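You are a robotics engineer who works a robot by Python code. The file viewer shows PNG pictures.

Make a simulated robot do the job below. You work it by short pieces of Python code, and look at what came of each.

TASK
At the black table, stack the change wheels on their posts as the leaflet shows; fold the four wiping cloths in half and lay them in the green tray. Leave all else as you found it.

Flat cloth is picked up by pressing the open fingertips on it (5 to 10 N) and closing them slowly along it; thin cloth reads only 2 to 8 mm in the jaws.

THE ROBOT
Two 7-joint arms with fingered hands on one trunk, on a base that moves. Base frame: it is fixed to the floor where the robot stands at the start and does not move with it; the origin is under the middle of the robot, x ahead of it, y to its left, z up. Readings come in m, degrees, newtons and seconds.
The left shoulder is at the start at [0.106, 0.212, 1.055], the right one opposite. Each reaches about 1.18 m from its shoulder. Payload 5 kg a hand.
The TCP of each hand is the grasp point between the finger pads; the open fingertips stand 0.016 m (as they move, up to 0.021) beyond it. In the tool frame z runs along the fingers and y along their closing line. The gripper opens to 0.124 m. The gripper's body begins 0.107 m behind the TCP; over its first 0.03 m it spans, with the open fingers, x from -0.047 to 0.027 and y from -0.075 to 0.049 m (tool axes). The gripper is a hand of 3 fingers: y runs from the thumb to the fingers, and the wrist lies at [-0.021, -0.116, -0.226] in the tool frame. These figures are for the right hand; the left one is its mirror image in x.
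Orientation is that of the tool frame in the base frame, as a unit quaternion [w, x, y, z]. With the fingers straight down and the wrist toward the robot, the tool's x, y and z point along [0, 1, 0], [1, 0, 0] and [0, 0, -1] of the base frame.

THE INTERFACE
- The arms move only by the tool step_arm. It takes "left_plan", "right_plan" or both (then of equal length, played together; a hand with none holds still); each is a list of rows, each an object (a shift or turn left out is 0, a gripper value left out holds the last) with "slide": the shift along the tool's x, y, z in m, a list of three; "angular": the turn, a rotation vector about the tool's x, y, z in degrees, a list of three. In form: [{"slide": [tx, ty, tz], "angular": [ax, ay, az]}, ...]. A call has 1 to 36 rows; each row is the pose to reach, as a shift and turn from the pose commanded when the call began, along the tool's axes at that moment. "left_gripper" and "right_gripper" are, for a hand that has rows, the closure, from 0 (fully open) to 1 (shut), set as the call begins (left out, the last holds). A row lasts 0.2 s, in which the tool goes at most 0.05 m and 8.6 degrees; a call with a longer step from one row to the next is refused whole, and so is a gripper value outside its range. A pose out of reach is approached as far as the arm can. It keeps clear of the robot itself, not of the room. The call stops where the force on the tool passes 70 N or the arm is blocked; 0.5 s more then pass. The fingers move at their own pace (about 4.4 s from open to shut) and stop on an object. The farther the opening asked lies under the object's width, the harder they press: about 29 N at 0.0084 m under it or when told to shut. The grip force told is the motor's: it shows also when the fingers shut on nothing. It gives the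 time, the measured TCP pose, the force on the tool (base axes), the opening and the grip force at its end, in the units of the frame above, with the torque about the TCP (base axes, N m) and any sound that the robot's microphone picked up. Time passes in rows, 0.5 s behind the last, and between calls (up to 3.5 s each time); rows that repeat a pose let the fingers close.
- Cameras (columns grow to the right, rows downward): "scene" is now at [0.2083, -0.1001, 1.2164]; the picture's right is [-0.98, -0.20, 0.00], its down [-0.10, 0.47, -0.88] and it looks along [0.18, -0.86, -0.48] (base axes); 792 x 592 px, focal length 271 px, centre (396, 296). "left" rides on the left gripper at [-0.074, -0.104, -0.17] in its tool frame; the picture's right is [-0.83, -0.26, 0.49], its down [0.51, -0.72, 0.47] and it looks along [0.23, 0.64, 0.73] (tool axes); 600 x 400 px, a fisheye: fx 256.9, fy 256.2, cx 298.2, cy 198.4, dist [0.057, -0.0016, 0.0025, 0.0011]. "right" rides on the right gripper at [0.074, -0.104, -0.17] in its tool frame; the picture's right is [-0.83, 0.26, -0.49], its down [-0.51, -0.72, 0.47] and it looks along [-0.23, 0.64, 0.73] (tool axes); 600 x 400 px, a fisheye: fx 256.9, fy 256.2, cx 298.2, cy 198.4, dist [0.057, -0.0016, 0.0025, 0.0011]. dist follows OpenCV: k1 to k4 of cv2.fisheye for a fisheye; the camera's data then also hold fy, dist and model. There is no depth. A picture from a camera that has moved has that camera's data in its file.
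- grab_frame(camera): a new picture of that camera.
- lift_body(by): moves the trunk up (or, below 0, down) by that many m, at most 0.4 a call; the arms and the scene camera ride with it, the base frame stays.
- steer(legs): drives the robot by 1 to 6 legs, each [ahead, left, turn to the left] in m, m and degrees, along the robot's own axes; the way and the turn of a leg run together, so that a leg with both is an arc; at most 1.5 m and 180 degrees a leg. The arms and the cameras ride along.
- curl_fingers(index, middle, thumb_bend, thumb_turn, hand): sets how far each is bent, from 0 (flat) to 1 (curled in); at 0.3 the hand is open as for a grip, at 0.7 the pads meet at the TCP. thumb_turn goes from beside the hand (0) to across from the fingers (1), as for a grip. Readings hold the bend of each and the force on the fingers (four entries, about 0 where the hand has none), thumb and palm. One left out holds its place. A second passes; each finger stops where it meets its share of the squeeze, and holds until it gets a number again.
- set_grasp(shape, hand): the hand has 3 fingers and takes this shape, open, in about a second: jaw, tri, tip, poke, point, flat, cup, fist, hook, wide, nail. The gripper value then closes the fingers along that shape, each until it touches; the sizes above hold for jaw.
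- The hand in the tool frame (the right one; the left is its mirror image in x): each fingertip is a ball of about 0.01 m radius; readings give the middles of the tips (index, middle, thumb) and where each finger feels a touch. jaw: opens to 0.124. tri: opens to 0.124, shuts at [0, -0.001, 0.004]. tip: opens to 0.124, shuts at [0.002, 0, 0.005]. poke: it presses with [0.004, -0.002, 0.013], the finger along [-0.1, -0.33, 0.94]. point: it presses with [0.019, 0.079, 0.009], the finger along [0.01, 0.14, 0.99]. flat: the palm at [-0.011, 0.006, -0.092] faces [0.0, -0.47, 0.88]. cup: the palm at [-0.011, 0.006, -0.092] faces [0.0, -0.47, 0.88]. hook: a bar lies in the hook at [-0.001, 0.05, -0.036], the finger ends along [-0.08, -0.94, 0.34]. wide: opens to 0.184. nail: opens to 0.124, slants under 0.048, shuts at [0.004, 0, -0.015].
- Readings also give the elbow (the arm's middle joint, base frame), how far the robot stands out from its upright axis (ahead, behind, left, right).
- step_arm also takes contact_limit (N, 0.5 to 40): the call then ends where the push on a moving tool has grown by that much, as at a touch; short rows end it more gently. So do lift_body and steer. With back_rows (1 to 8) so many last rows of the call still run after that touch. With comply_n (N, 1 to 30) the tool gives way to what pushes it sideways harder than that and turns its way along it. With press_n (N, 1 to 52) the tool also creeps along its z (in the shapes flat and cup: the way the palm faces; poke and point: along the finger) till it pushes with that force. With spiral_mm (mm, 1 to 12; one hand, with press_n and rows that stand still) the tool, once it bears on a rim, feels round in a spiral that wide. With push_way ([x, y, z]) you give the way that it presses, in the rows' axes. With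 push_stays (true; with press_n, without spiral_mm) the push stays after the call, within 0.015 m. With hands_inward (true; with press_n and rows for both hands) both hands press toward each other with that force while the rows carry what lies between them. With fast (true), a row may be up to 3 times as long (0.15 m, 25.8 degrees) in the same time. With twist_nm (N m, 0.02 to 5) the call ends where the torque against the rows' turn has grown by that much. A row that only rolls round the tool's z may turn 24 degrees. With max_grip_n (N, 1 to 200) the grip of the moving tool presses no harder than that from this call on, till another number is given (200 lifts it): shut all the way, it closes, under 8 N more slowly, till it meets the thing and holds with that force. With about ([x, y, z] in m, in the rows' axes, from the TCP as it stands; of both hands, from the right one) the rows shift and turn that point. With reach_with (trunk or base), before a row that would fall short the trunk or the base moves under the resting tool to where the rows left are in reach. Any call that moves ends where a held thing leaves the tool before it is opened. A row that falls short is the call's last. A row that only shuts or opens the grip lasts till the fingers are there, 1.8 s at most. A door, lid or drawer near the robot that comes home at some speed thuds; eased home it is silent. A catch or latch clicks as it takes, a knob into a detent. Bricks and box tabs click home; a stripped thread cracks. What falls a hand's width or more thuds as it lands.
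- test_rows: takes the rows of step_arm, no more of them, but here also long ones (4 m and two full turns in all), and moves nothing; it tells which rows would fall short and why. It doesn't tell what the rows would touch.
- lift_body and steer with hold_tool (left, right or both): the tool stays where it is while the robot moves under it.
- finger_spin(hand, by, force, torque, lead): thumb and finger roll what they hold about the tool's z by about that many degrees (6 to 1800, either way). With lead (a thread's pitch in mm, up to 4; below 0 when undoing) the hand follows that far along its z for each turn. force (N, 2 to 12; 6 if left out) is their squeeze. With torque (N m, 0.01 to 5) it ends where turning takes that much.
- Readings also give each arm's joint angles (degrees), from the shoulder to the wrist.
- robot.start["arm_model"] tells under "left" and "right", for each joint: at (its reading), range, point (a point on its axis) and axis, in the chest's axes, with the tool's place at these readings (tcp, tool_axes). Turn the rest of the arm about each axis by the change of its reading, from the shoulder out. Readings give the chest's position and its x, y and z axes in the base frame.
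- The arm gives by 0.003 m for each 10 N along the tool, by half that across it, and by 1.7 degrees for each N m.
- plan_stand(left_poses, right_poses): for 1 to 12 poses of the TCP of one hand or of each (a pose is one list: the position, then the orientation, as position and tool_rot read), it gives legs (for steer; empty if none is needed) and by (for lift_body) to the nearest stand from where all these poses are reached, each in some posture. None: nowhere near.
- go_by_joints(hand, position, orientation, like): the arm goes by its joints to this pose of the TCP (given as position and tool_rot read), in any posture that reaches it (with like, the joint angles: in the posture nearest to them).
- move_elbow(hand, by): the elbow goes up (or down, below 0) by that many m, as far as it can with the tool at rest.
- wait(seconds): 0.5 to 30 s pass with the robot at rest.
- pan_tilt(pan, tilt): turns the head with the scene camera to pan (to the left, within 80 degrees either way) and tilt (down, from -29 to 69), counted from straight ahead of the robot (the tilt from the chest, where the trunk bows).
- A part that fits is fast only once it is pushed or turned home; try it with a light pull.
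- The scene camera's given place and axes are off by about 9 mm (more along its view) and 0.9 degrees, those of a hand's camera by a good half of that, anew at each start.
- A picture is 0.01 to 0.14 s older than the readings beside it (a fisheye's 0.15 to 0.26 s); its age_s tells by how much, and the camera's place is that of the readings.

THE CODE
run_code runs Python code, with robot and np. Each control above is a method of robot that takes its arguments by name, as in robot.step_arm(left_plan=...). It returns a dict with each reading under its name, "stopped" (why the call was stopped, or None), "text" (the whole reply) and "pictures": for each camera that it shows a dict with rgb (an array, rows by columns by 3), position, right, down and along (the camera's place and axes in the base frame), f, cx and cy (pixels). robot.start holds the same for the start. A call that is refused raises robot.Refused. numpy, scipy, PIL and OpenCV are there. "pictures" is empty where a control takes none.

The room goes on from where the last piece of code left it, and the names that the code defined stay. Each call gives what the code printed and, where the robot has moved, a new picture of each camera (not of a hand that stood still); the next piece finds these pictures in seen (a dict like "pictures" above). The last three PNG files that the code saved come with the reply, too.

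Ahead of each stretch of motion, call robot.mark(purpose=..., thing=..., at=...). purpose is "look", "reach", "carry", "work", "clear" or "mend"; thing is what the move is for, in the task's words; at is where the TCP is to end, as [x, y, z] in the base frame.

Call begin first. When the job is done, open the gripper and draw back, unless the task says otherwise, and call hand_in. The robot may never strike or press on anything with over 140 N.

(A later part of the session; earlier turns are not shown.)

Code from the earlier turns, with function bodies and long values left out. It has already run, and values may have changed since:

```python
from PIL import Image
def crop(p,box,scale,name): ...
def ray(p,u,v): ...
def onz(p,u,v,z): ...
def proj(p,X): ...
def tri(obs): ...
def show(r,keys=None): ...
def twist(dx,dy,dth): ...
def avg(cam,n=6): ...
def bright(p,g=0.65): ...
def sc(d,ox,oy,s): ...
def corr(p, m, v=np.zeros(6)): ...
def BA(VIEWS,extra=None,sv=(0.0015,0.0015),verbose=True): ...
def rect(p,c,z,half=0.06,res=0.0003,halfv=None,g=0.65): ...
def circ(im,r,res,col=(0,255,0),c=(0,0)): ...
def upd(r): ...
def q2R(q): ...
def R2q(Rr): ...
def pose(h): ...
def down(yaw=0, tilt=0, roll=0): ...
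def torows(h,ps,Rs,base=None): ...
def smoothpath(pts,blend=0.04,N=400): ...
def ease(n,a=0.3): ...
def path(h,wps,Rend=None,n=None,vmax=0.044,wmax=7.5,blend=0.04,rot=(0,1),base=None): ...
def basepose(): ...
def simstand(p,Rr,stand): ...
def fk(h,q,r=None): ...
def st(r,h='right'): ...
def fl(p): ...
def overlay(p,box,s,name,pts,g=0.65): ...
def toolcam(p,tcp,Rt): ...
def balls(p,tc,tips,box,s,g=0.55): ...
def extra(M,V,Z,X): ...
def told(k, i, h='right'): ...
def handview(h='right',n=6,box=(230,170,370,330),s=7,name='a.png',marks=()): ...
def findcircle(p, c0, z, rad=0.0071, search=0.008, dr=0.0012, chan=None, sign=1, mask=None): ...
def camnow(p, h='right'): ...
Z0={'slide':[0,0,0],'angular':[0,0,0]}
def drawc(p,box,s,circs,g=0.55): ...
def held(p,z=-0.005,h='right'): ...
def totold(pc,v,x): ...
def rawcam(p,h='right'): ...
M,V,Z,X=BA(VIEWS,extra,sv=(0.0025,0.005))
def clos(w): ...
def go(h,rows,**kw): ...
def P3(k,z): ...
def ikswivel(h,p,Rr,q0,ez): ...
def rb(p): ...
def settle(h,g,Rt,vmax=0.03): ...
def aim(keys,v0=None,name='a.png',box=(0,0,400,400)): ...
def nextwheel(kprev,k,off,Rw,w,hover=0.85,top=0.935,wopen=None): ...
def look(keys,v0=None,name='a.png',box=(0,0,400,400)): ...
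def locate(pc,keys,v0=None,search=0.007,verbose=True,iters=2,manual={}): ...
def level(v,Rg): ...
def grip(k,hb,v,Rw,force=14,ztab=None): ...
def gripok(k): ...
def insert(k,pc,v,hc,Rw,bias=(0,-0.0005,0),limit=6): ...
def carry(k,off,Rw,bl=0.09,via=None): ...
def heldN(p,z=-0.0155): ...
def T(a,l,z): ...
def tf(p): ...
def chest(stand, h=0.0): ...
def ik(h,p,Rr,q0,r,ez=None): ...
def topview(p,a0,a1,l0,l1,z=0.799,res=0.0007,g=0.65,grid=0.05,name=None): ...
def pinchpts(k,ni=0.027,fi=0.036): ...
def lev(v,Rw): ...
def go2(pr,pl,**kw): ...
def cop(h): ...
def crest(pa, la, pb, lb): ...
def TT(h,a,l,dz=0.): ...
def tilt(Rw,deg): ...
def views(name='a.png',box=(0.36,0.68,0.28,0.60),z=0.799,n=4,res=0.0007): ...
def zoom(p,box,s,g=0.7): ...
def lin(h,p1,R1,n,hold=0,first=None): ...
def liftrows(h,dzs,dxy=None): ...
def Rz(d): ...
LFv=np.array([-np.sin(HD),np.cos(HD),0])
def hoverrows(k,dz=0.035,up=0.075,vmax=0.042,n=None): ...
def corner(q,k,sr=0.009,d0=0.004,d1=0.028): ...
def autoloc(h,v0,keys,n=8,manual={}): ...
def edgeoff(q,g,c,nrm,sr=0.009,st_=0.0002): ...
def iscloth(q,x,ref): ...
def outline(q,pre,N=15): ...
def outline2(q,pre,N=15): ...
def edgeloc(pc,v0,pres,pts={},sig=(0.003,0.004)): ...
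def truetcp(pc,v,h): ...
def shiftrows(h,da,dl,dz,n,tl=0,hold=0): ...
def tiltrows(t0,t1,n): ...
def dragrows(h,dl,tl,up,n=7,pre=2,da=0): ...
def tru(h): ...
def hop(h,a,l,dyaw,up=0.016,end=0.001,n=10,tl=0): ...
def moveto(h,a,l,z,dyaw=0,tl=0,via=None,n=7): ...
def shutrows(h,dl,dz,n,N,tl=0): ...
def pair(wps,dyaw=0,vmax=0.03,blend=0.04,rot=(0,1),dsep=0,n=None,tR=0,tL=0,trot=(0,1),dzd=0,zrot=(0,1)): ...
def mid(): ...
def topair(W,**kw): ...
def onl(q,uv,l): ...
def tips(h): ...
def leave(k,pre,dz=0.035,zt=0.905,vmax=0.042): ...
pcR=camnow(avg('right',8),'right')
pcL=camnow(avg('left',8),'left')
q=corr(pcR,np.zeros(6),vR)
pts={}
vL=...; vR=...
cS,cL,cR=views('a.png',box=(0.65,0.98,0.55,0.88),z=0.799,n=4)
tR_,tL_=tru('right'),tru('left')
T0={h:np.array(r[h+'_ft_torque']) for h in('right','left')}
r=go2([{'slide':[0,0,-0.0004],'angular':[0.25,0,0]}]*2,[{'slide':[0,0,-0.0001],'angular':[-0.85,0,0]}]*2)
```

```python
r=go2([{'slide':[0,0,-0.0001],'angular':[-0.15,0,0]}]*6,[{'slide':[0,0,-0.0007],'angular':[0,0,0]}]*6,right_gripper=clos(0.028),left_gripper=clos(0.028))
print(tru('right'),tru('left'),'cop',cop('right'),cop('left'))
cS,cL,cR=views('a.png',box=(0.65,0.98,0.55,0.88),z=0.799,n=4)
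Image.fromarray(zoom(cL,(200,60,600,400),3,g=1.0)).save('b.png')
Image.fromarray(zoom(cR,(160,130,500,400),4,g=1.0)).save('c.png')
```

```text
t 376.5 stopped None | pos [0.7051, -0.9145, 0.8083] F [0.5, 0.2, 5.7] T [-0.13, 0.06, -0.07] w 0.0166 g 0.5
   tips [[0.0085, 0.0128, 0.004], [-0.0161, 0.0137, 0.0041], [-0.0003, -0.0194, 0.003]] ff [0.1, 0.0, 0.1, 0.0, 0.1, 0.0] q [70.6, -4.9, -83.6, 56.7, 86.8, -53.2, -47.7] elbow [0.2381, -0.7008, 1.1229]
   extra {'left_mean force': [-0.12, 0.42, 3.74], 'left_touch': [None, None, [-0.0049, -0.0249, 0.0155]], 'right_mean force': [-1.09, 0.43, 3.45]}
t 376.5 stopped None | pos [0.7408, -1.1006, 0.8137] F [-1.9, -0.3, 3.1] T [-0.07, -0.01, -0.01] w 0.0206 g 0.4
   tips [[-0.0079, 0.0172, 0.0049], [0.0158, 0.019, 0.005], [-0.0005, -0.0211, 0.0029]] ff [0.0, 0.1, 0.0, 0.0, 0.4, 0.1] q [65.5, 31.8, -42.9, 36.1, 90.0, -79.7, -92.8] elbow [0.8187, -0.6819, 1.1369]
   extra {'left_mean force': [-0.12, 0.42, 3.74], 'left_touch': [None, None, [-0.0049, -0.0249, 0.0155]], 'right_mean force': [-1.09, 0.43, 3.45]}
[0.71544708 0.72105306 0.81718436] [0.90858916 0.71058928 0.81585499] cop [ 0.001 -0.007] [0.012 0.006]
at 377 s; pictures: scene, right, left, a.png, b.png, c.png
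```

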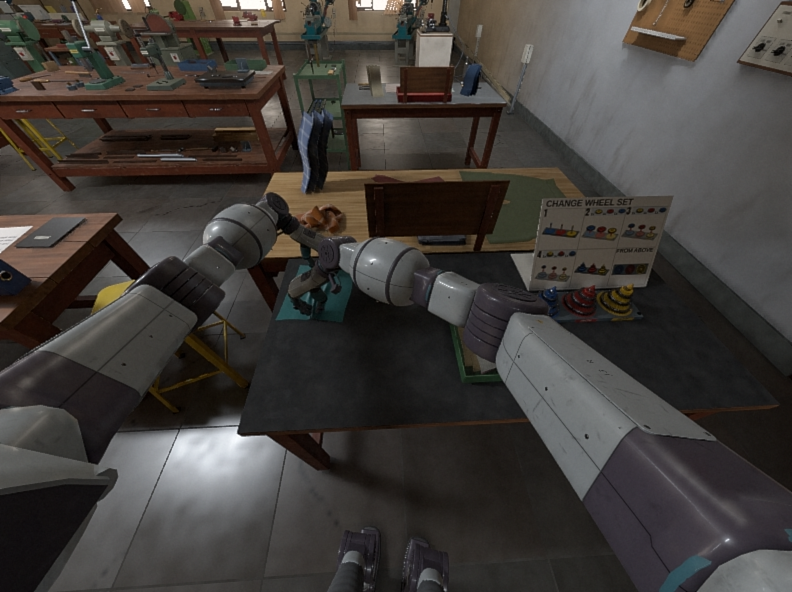

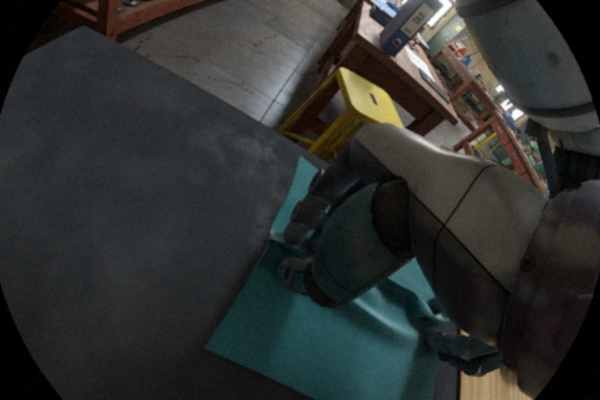

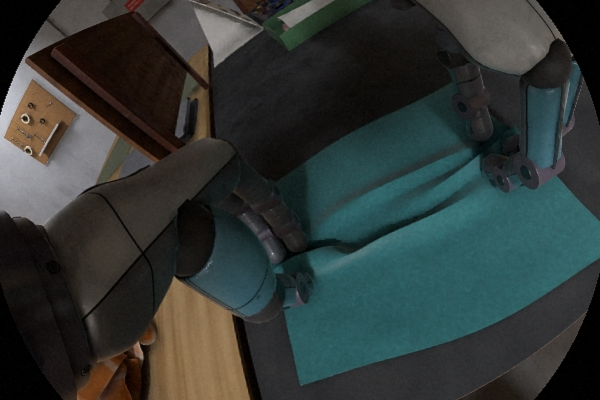

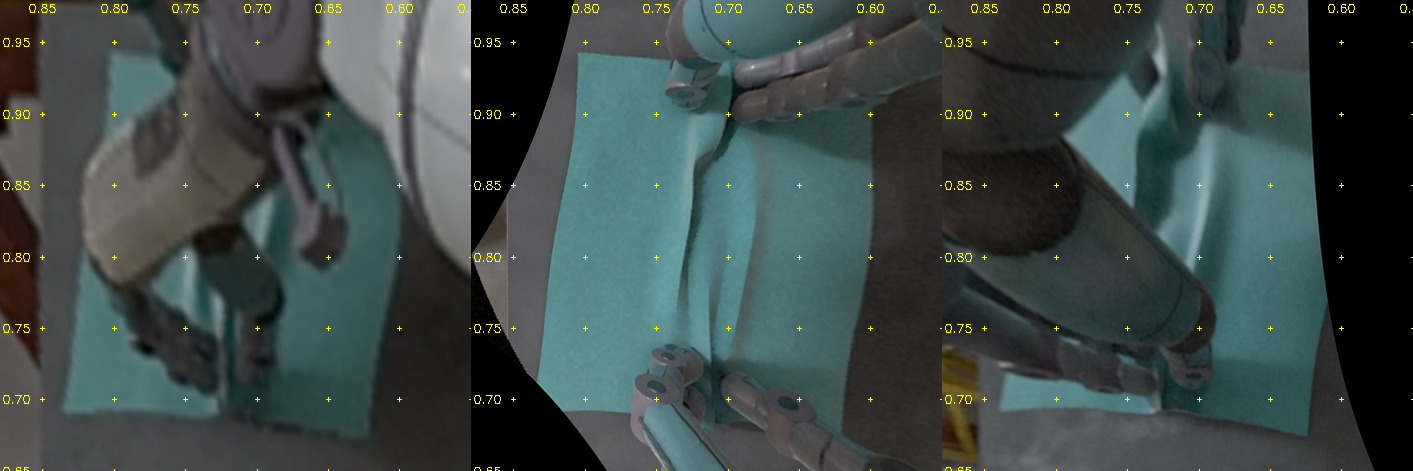

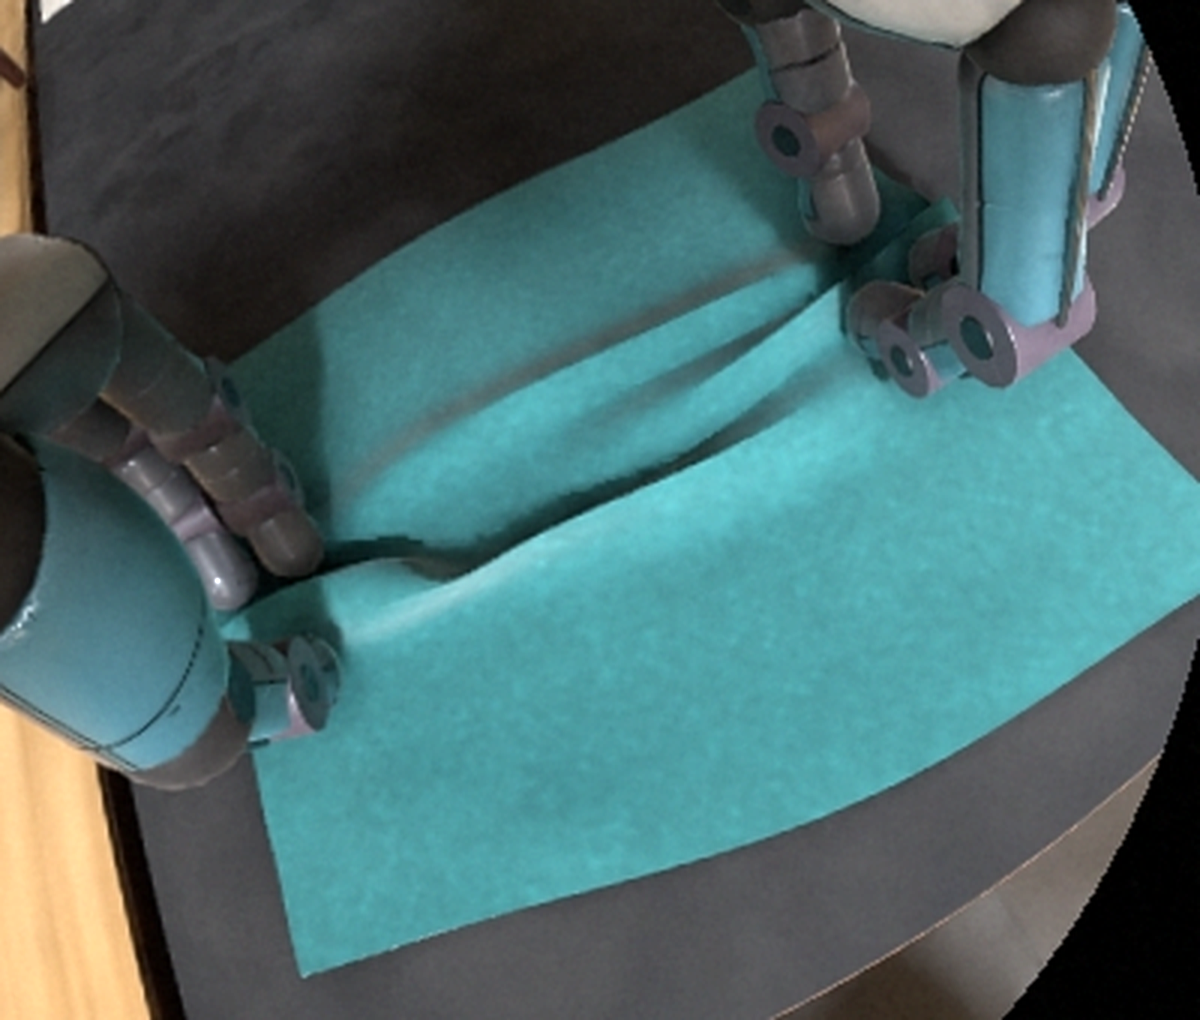

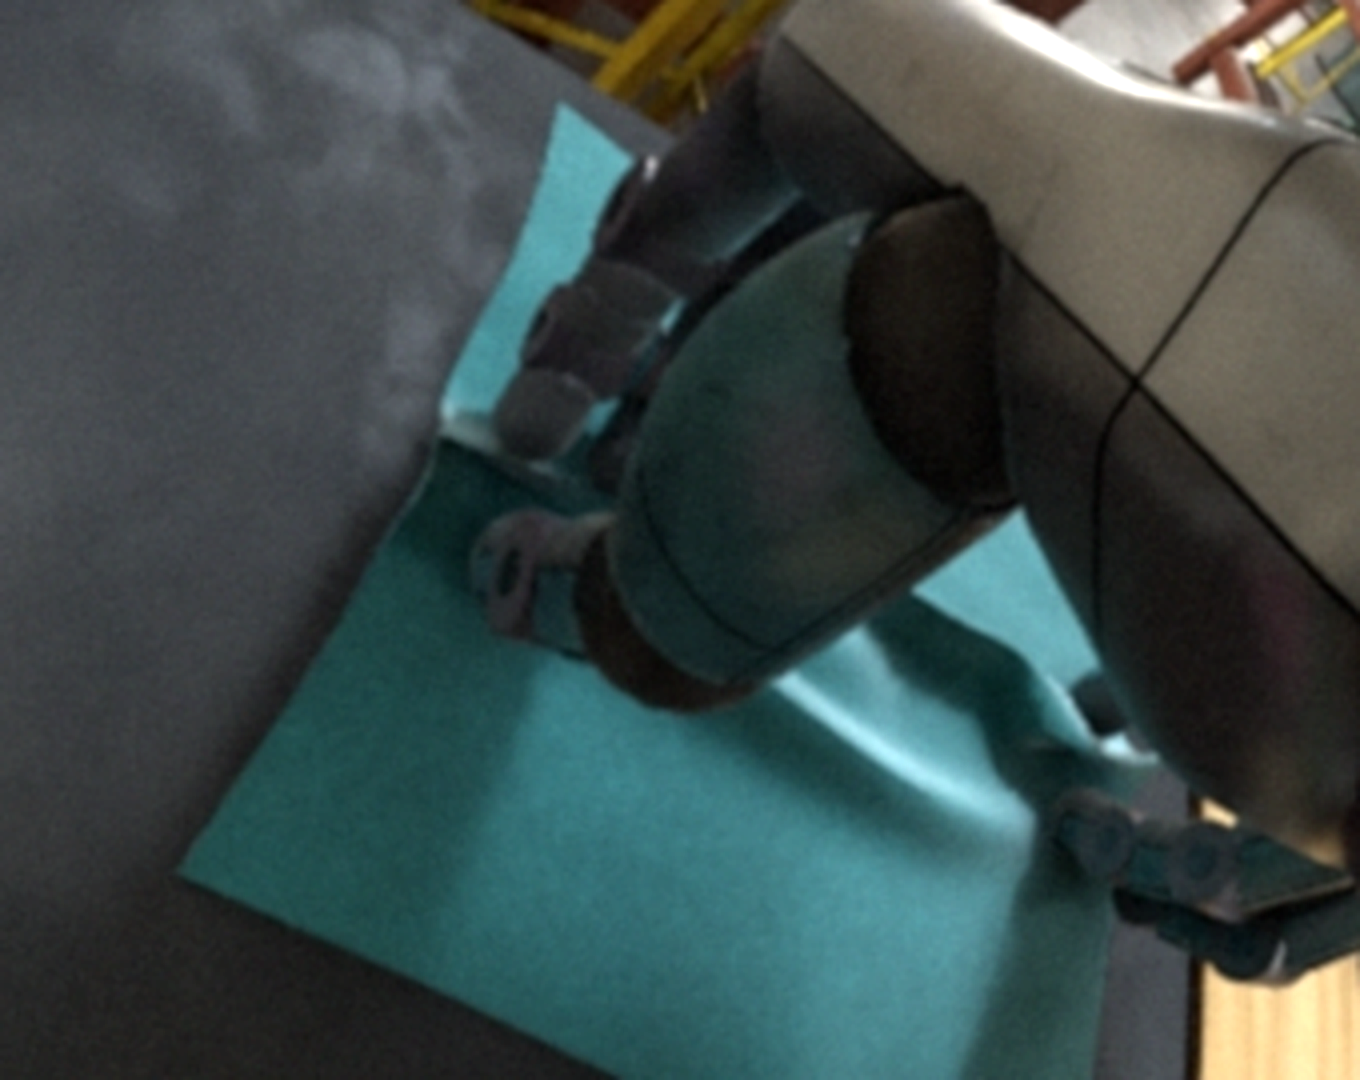

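```python
import inspect
print(tru('right'), tru('left'))
print(tips('right'), tips('left'))
```

```text
[0.71544708 0.72105306 0.81718436] [0.90858916 0.71058928 0.81585499]
[array([ 0.73320224, -0.90314785,  0.81315334]), array([ 0.73702905, -0.92746498,  0.81303899]), array([ 0.7022843 , -0.91572505,  0.81423749])] [array([ 0.72270461, -1.09965462,  0.81112779]), array([ 0.72350229, -1.12340939,  0.81124743]), array([ 0.7616061 , -1.10281296,  0.81266038])]
at 377 s; pictures: none, as the robot has not moved
```

```python
cS,cL,cR=views('a.png',box=(0.66,0.97,0.56,0.87),z=0.801,n=4,res=0.0006)
Image.fromarray(np.hstack([cL['rgb'].astype(np.uint8),cR['rgb'].astype(np.uint8)])).resize((1800,600),Image.LANCZOS).save('b.png')
Image.fromarray(cS['rgb'].astype(np.uint8)).resize((1584,1184),Image.LANCZOS).save('c.png')
```

```text
at 377 s; pictures: a.png, b.png, c.png
```

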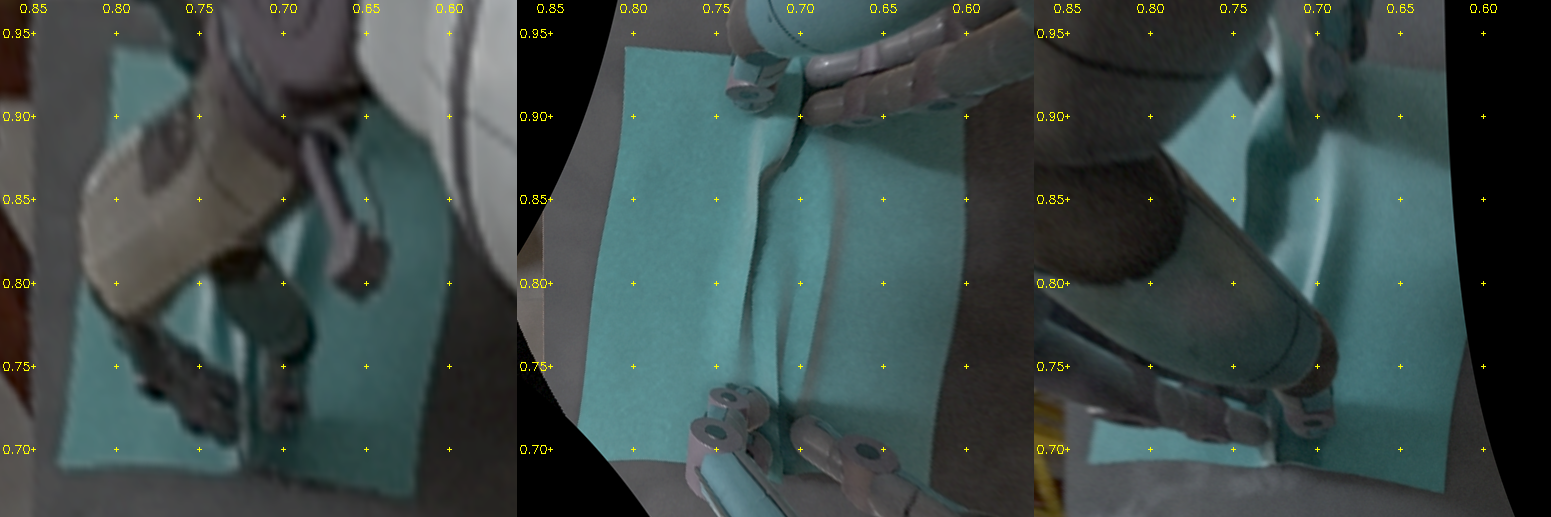

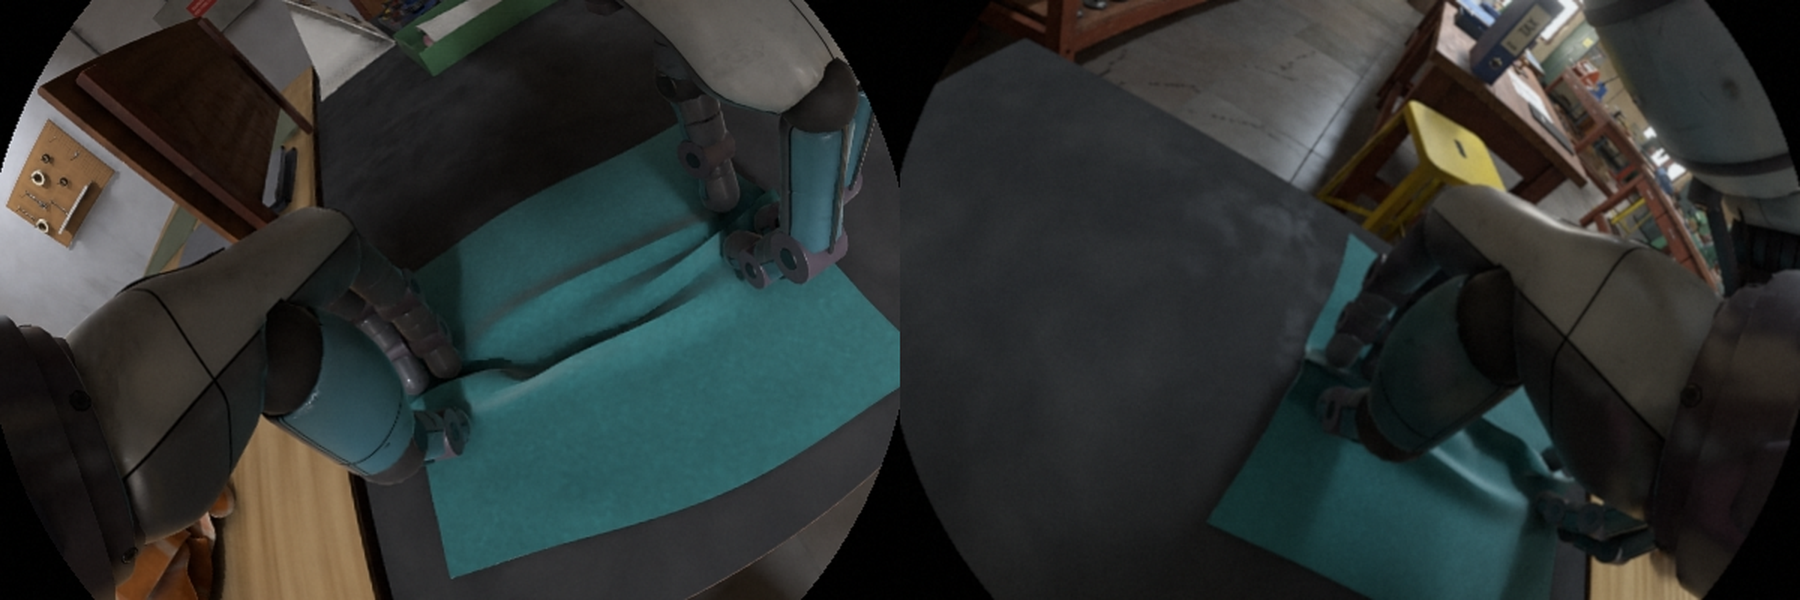

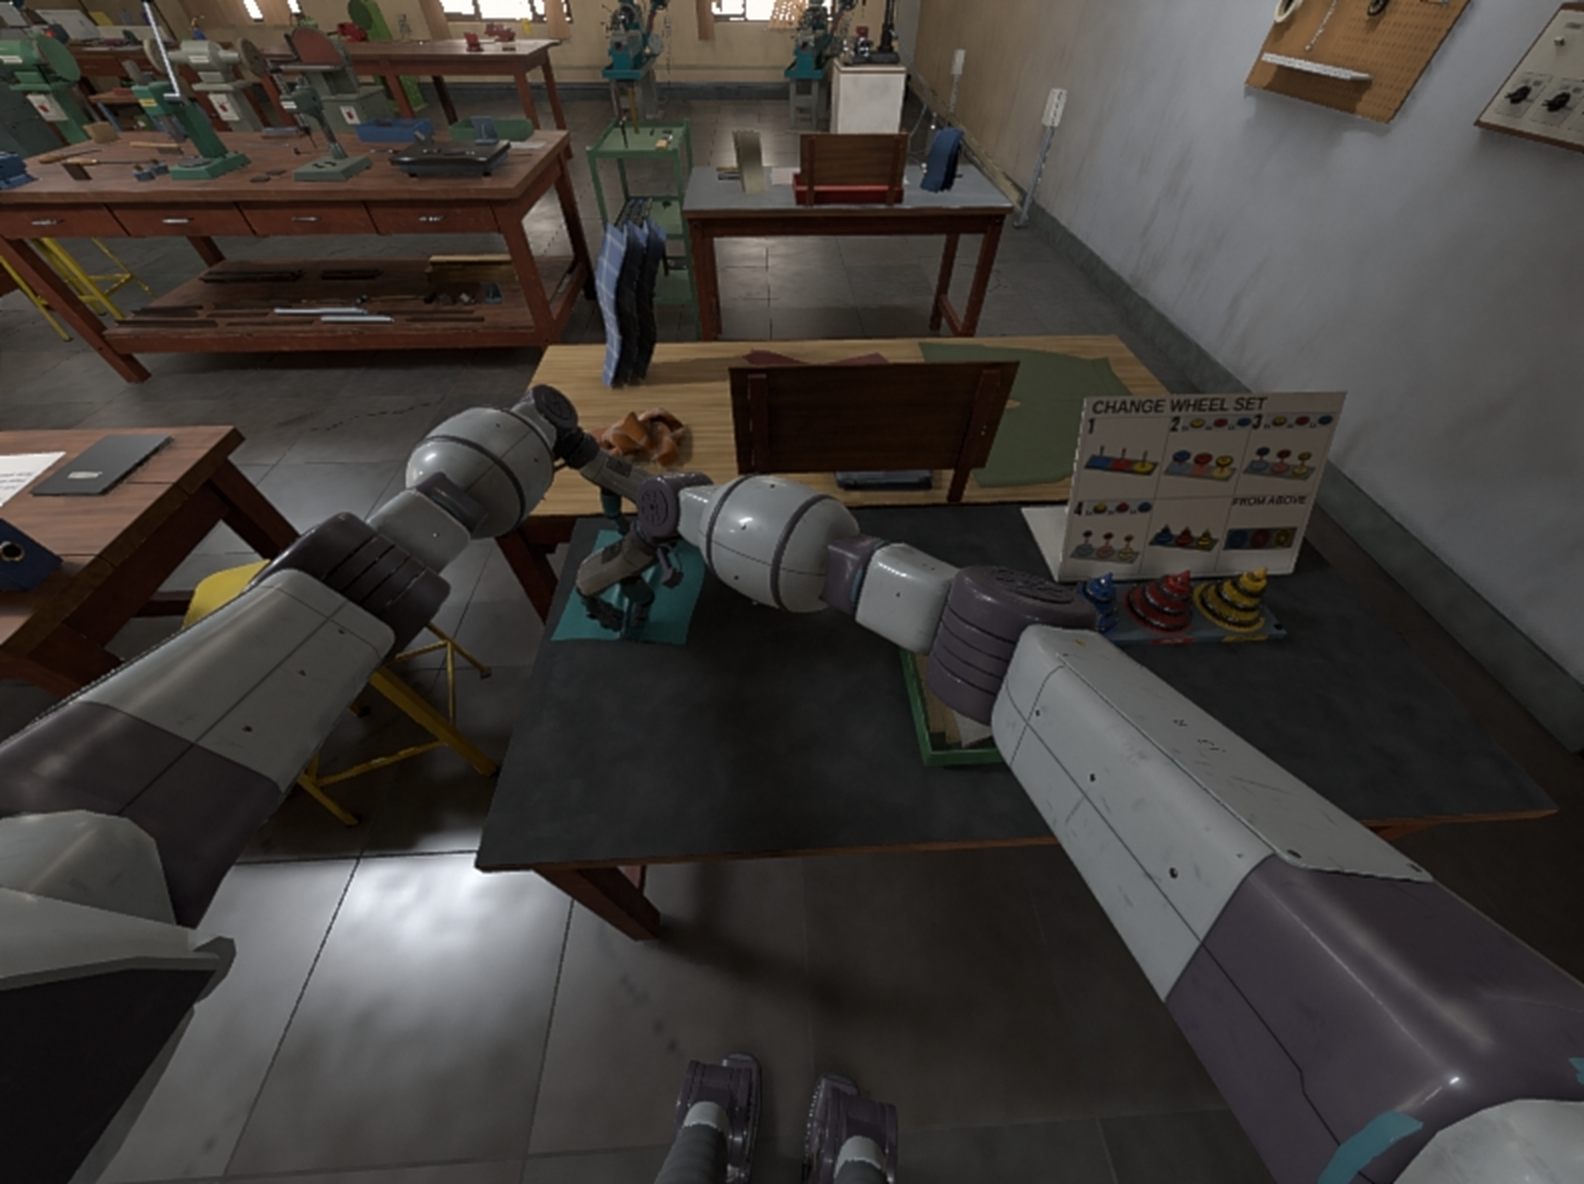

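```python
robot.mark(purpose="work",thing="teal wiping cloth",at=[float(x) for x in pose('right')[0]+0.008*LFv])
r=go2(shutrows('right',0.008,0.0,4,9),shutrows('left',-0.008,0.0,4,9),right_gripper=1.0,left_gripper=1.0,max_grip_n=12)
print(tru('right'),tru('left'))
cS,cL,cR=views('a.png',box=(0.66,0.97,0.56,0.87),z=0.801,n=4,res=0.0006)
```

```text
t 378.8 stopped None | pos [0.7136, -0.9133, 0.8086] F [-0.2, 0.3, 6.4] T [-0.14, 0.09, -0.06] w 0.0016 g 11.9
   tips [[0.0074, 0.0039, 0.0038], [-0.0153, 0.0055, 0.0044], [0.0007, -0.0145, 0.003]] ff [0.1, 0.0, 0.0, 0.0, 0.0, 0.0] q [70.6, -5.8, -83.5, 55.8, 86.6, -53.2, -47.7] elbow [0.2462, -0.6999, 1.123]
   extra {'left_mean force': [0.29, 0.94, 1.77], 'right_mean force': [-0.58, -0.15, 5.8]}
t 378.8 stopped None | pos [0.7343, -1.1014, 0.8123] F [0.4, 0.8, 2.1] T [0.0, -0.06, -0.01] w 0.0109 g 11.9
   tips [[-0.0093, 0.0095, 0.0032], [0.0162, 0.0108, 0.0029], [-0.0003, -0.0096, 0.001]] ff [0.0, 0.0, 0.1, 0.0, 0.0, 0.0] q [65.5, 31.5, -42.9, 36.4, 89.7, -79.5, -92.3] elbow [0.817, -0.6829, 1.1361]
   extra {'left_mean force': [0.29, 0.94, 1.77], 'right_mean force': [-0.58, -0.15, 5.8]}
[0.71554751 0.72963789 0.81748439] [0.90838525 0.70403814 0.8144495 ]
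at 379 s; pictures: scene, right, left, a.png
```

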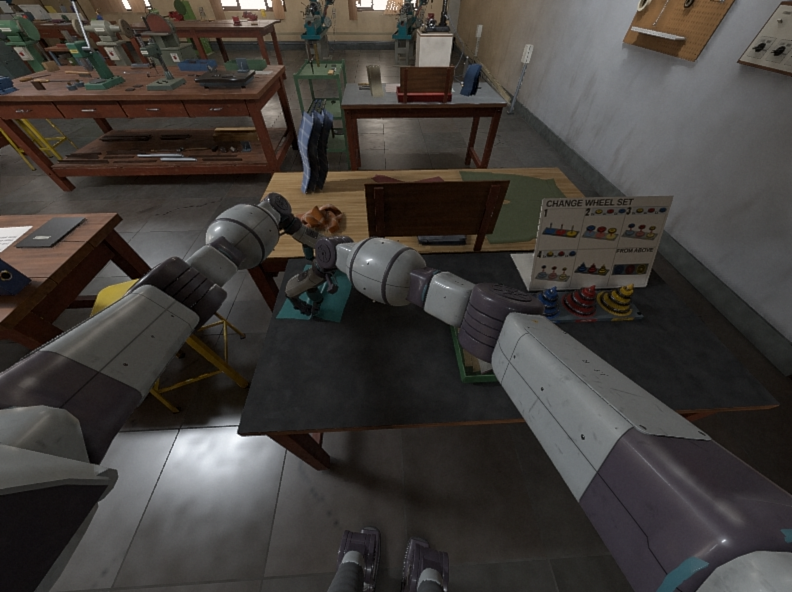

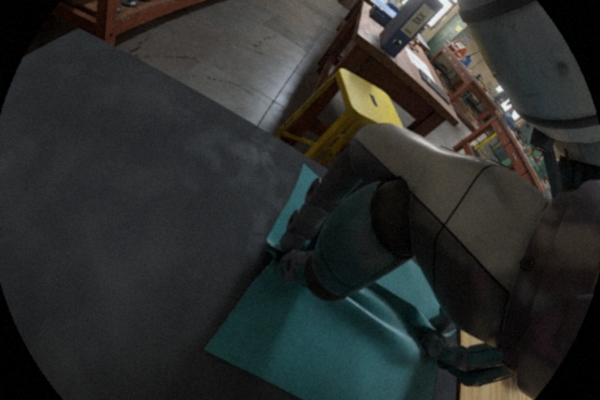

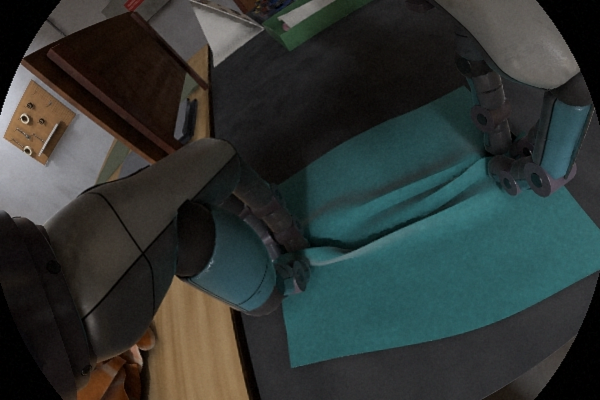

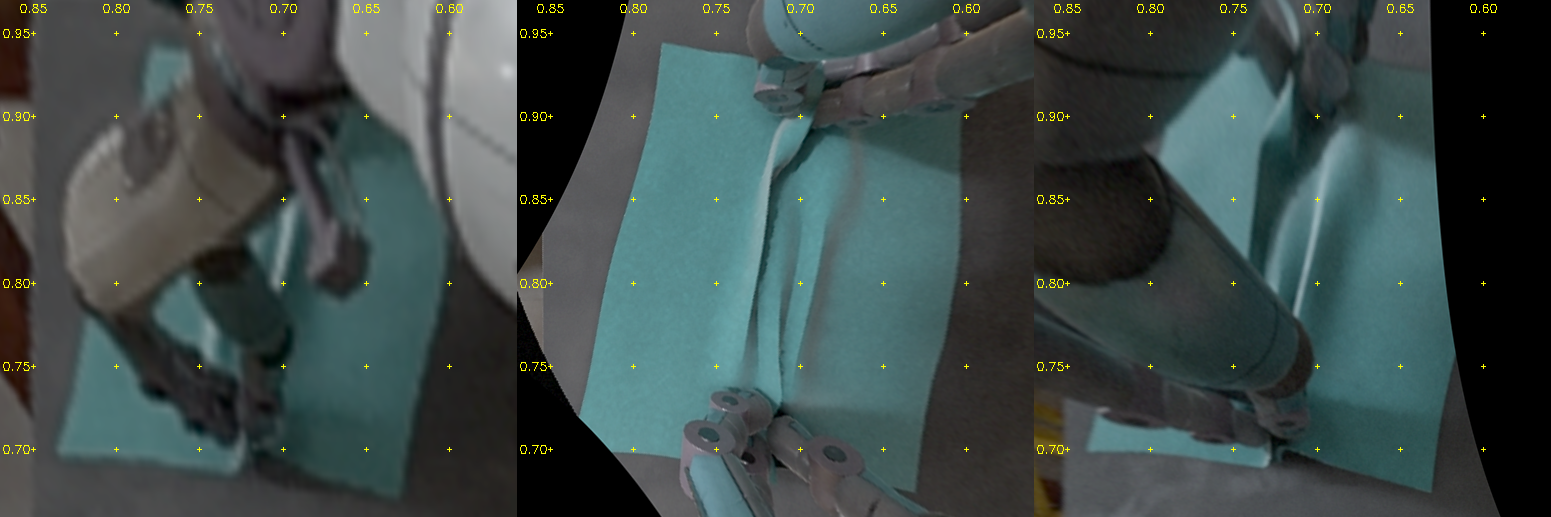

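```python
robot.mark(purpose="carry",thing="teal wiping cloth",at=[float(x) for x in pose('right')[0]+[0,0,0.057]])
dzs=[0.004,0.010,0.018,0.028,0.040,0.050,0.057]
r=go2(liftrows('right',dzs),liftrows('left',dzs))
print(tru('right'),tru('left'))
cS,cL,cR=views('a.png',box=(0.66,0.97,0.56,0.87),z=0.801,n=4,res=0.0006)
```

```text
t 380.7 stopped None | pos [0.7133, -0.913, 0.8629] F [-0.2, 0.2, 0.0] T [-0.12, 0.01, -0.05] w 0.0015 g 12.3
   tips [[0.008, 0.0049, 0.0039], [-0.0153, 0.0034, 0.0034], [0.0004, -0.0132, 0.0025]] ff [0.0, 0.0, 0.0, 0.0, 0.0, 0.0] q [76.0, -3.6, -86.5, 62.0, 89.7, -53.2, -42.0] elbow [0.2269, -0.7209, 1.1599]
t 380.7 stopped None | pos [0.7344, -1.1023, 0.8689] F [0.0, 0.4, 0.2] T [-0.02, -0.02, 0.0] w 0.0067 g 12.0
   tips [[-0.0086, 0.0089, 0.0042], [0.0148, 0.0092, 0.0051], [-0.0011, -0.0106, 0.0018]] ff [0.0, 0.0, 0.0, 0.1, 0.1, 0.0] q [65.6, 34.9, -41.9, 45.1, 89.5, -82.2, -85.7] elbow [0.8429, -0.6729, 1.146]
[0.71521987 0.72939922 0.87179326] [0.90928629 0.70400409 0.87105123]
at 381 s; pictures: scene, right, left, a.png
```

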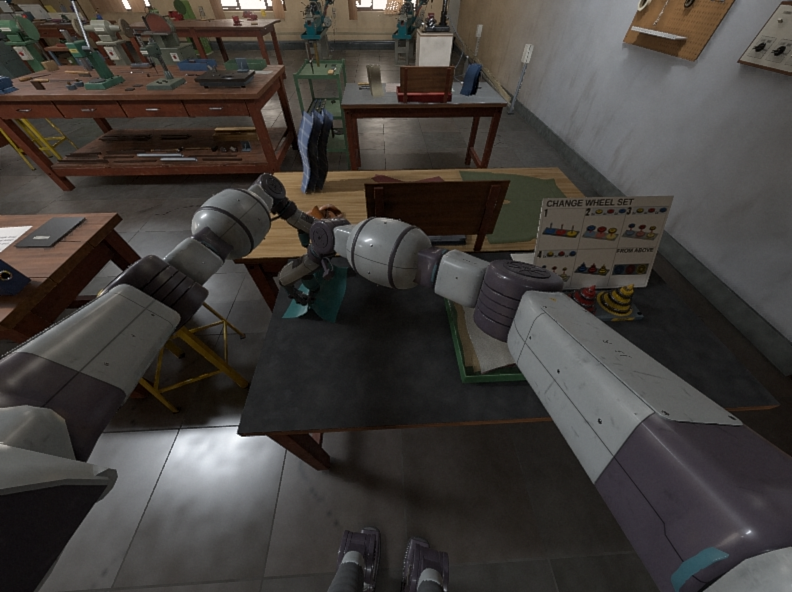

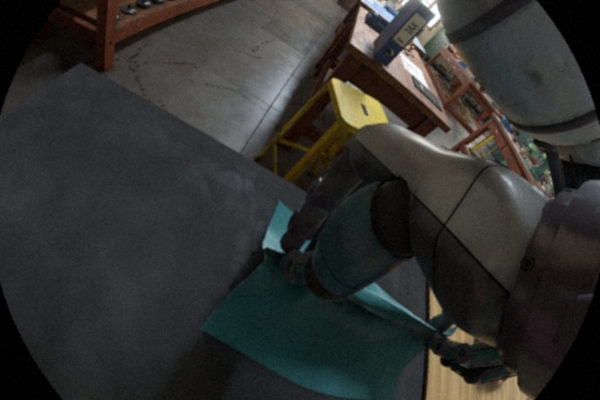

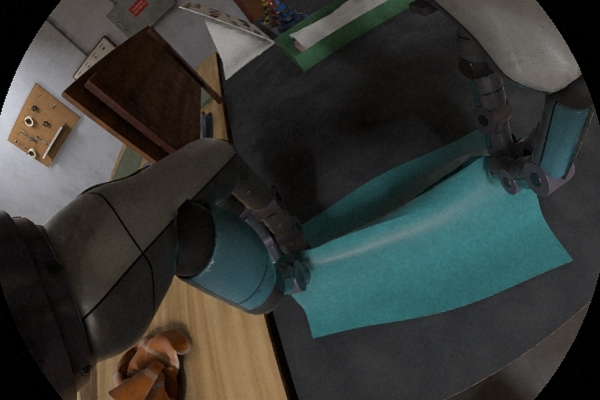

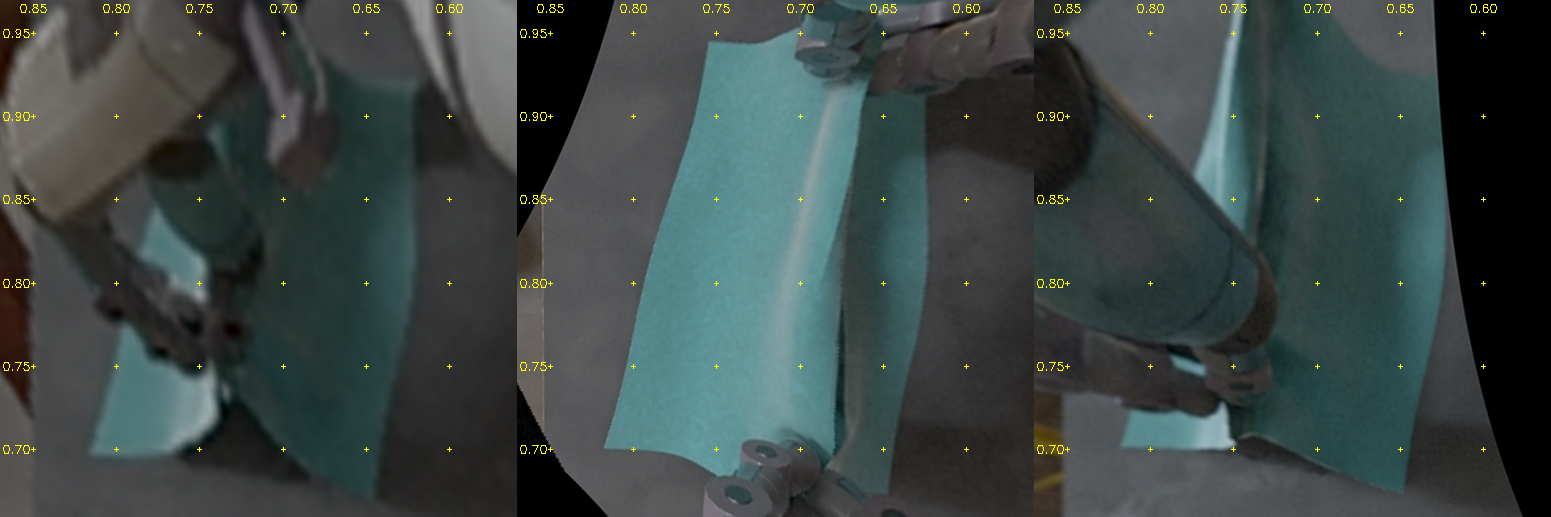

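```python
print(tf(mid()) if False else mid())
m=mid()
pr,pl,eR,eL=topair([(m[0]-0.003,m[1]-0.004,0.952),(0.615,0.36,0.962)],dyaw=6,vmax=0.03,blend=0.04,rot=(0.2,0.9))
print(len(pr), robot.test_rows(right_plan=pr,left_plan=pl)['text'])
robot.mark(purpose="carry",thing="teal wiping cloth",at=[float(x) for x in eR])
r=go2(pr,pl)
print(tru('right'),tru('left'))
cS,cL,cR=views('a.png',box=(0.43,0.81,0.05,0.45),z=0.815,n=4,res=0.0008)
```

```text
[0.81225308 0.71670165 0.87142225]
20 every row is in reach
left fingertips at the last pose, as now bent (base frame): [[0.351, -0.954, 0.957], [0.356, -0.977, 0.956], [0.372, -0.957, 0.958]]
right fingertips at the last pose, as now bent (base frame): [[0.324, -0.766, 0.95], [0.328, -0.788, 0.95], [0.308, -0.777, 0.951]]
t 385.8 stopped None | pos [0.3209, -0.775, 0.9544] F [-0.4, 0.6, 0.3] T [-0.13, -0.01, -0.08] w 0.0013 g 12.3
   tips [[0.008, 0.0049, 0.0039], [-0.0153, 0.0033, 0.0029], [0.0, -0.0133, 0.0011]] ff [0.1, 0.1, 0.0, 0.1, 0.0, 0.0] q [76.5, 47.5, -82.7, 113.5, 97.3, -59.6, -47.3] elbow [-0.1599, -0.5862, 1.2198]
t 385.8 stopped None | pos [0.361, -0.9609, 0.9605] F [-0.1, 0.1, 0.2] T [-0.04, -0.05, 0.0] w 0.0057 g 11.7
   tips [[-0.0094, 0.0097, 0.0039], [0.016, 0.0092, 0.0041], [-0.0006, -0.0098, 0.0018]] ff [0.0, 0.1, 0.0, 0.0, 0.0, 0.0] q [59.2, 28.5, -50.2, 93.6, 71.1, -72.5, -28.4] elbow [0.7929, -0.6621, 1.0882]
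[0.51867681 0.36249523 0.96312726] [0.71233323 0.35675063 0.96269209]
at 387 s; pictures: scene, right, left, a.png
```

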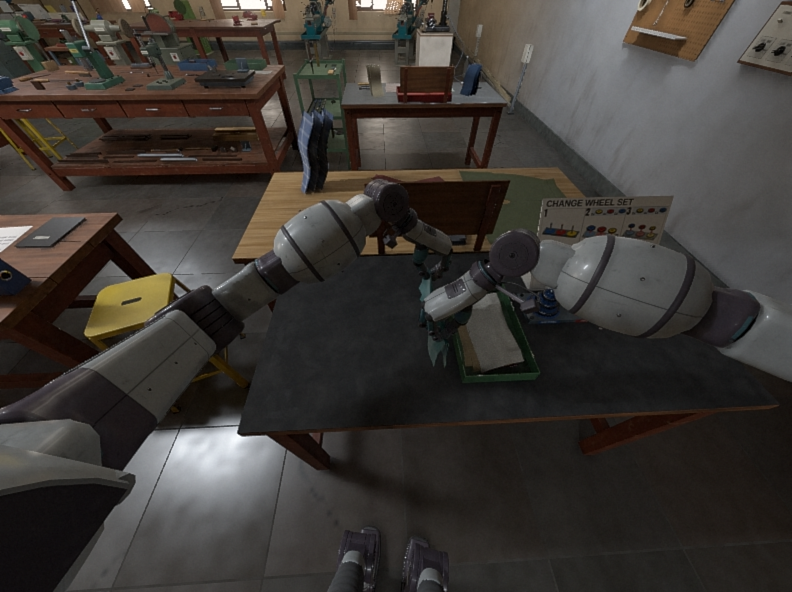

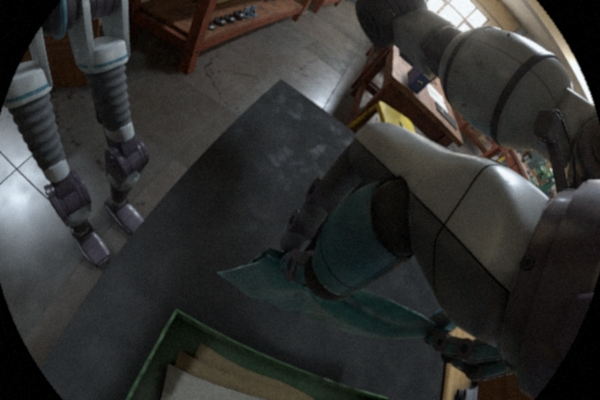

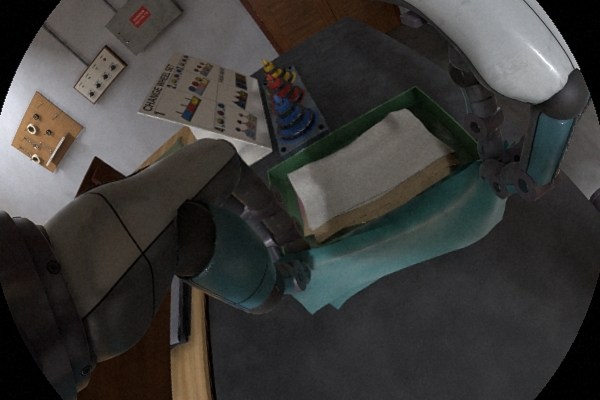

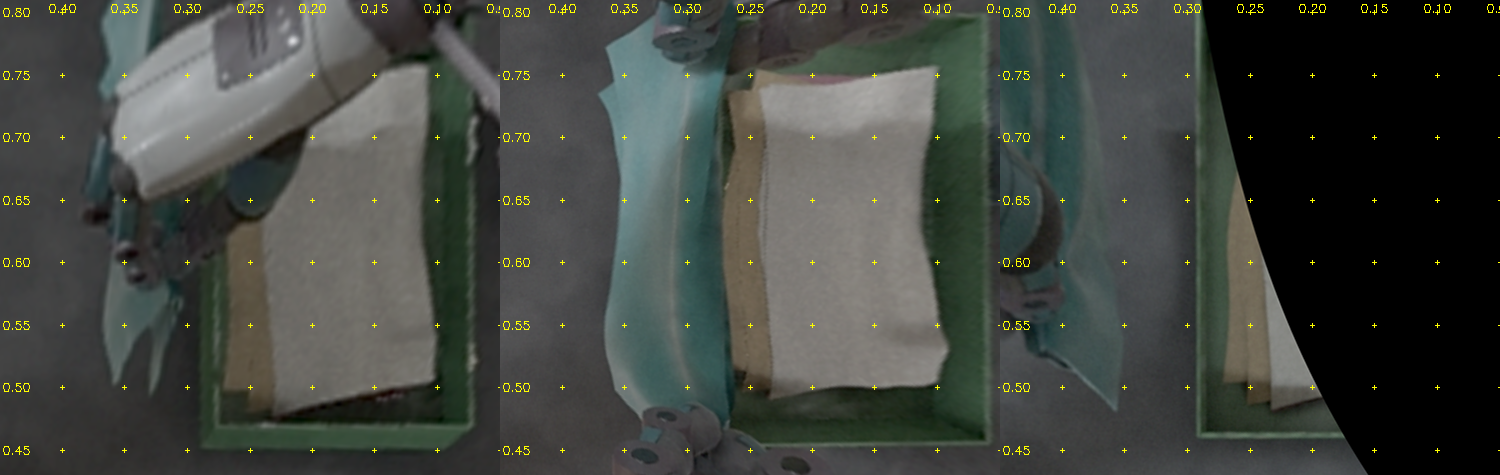

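```python
def crop(c,box,s,g=0.7):
    im=np.clip(c['rgb'].astype(float)/255,0,1)**g*255
    im=Image.fromarray(im.astype(np.uint8)).crop(box); return im.resize((im.width*s,im.height*s),Image.LANCZOS)
crop(cS,(400,240,560,400),6).save('a.png')
crop(cL,(260,120,540,340),5).save('b.png')
crop(cR,(190,220,470,380),5).save('c.png')
```

```text
at 387 s; pictures: a.png, b.png, c.png
```

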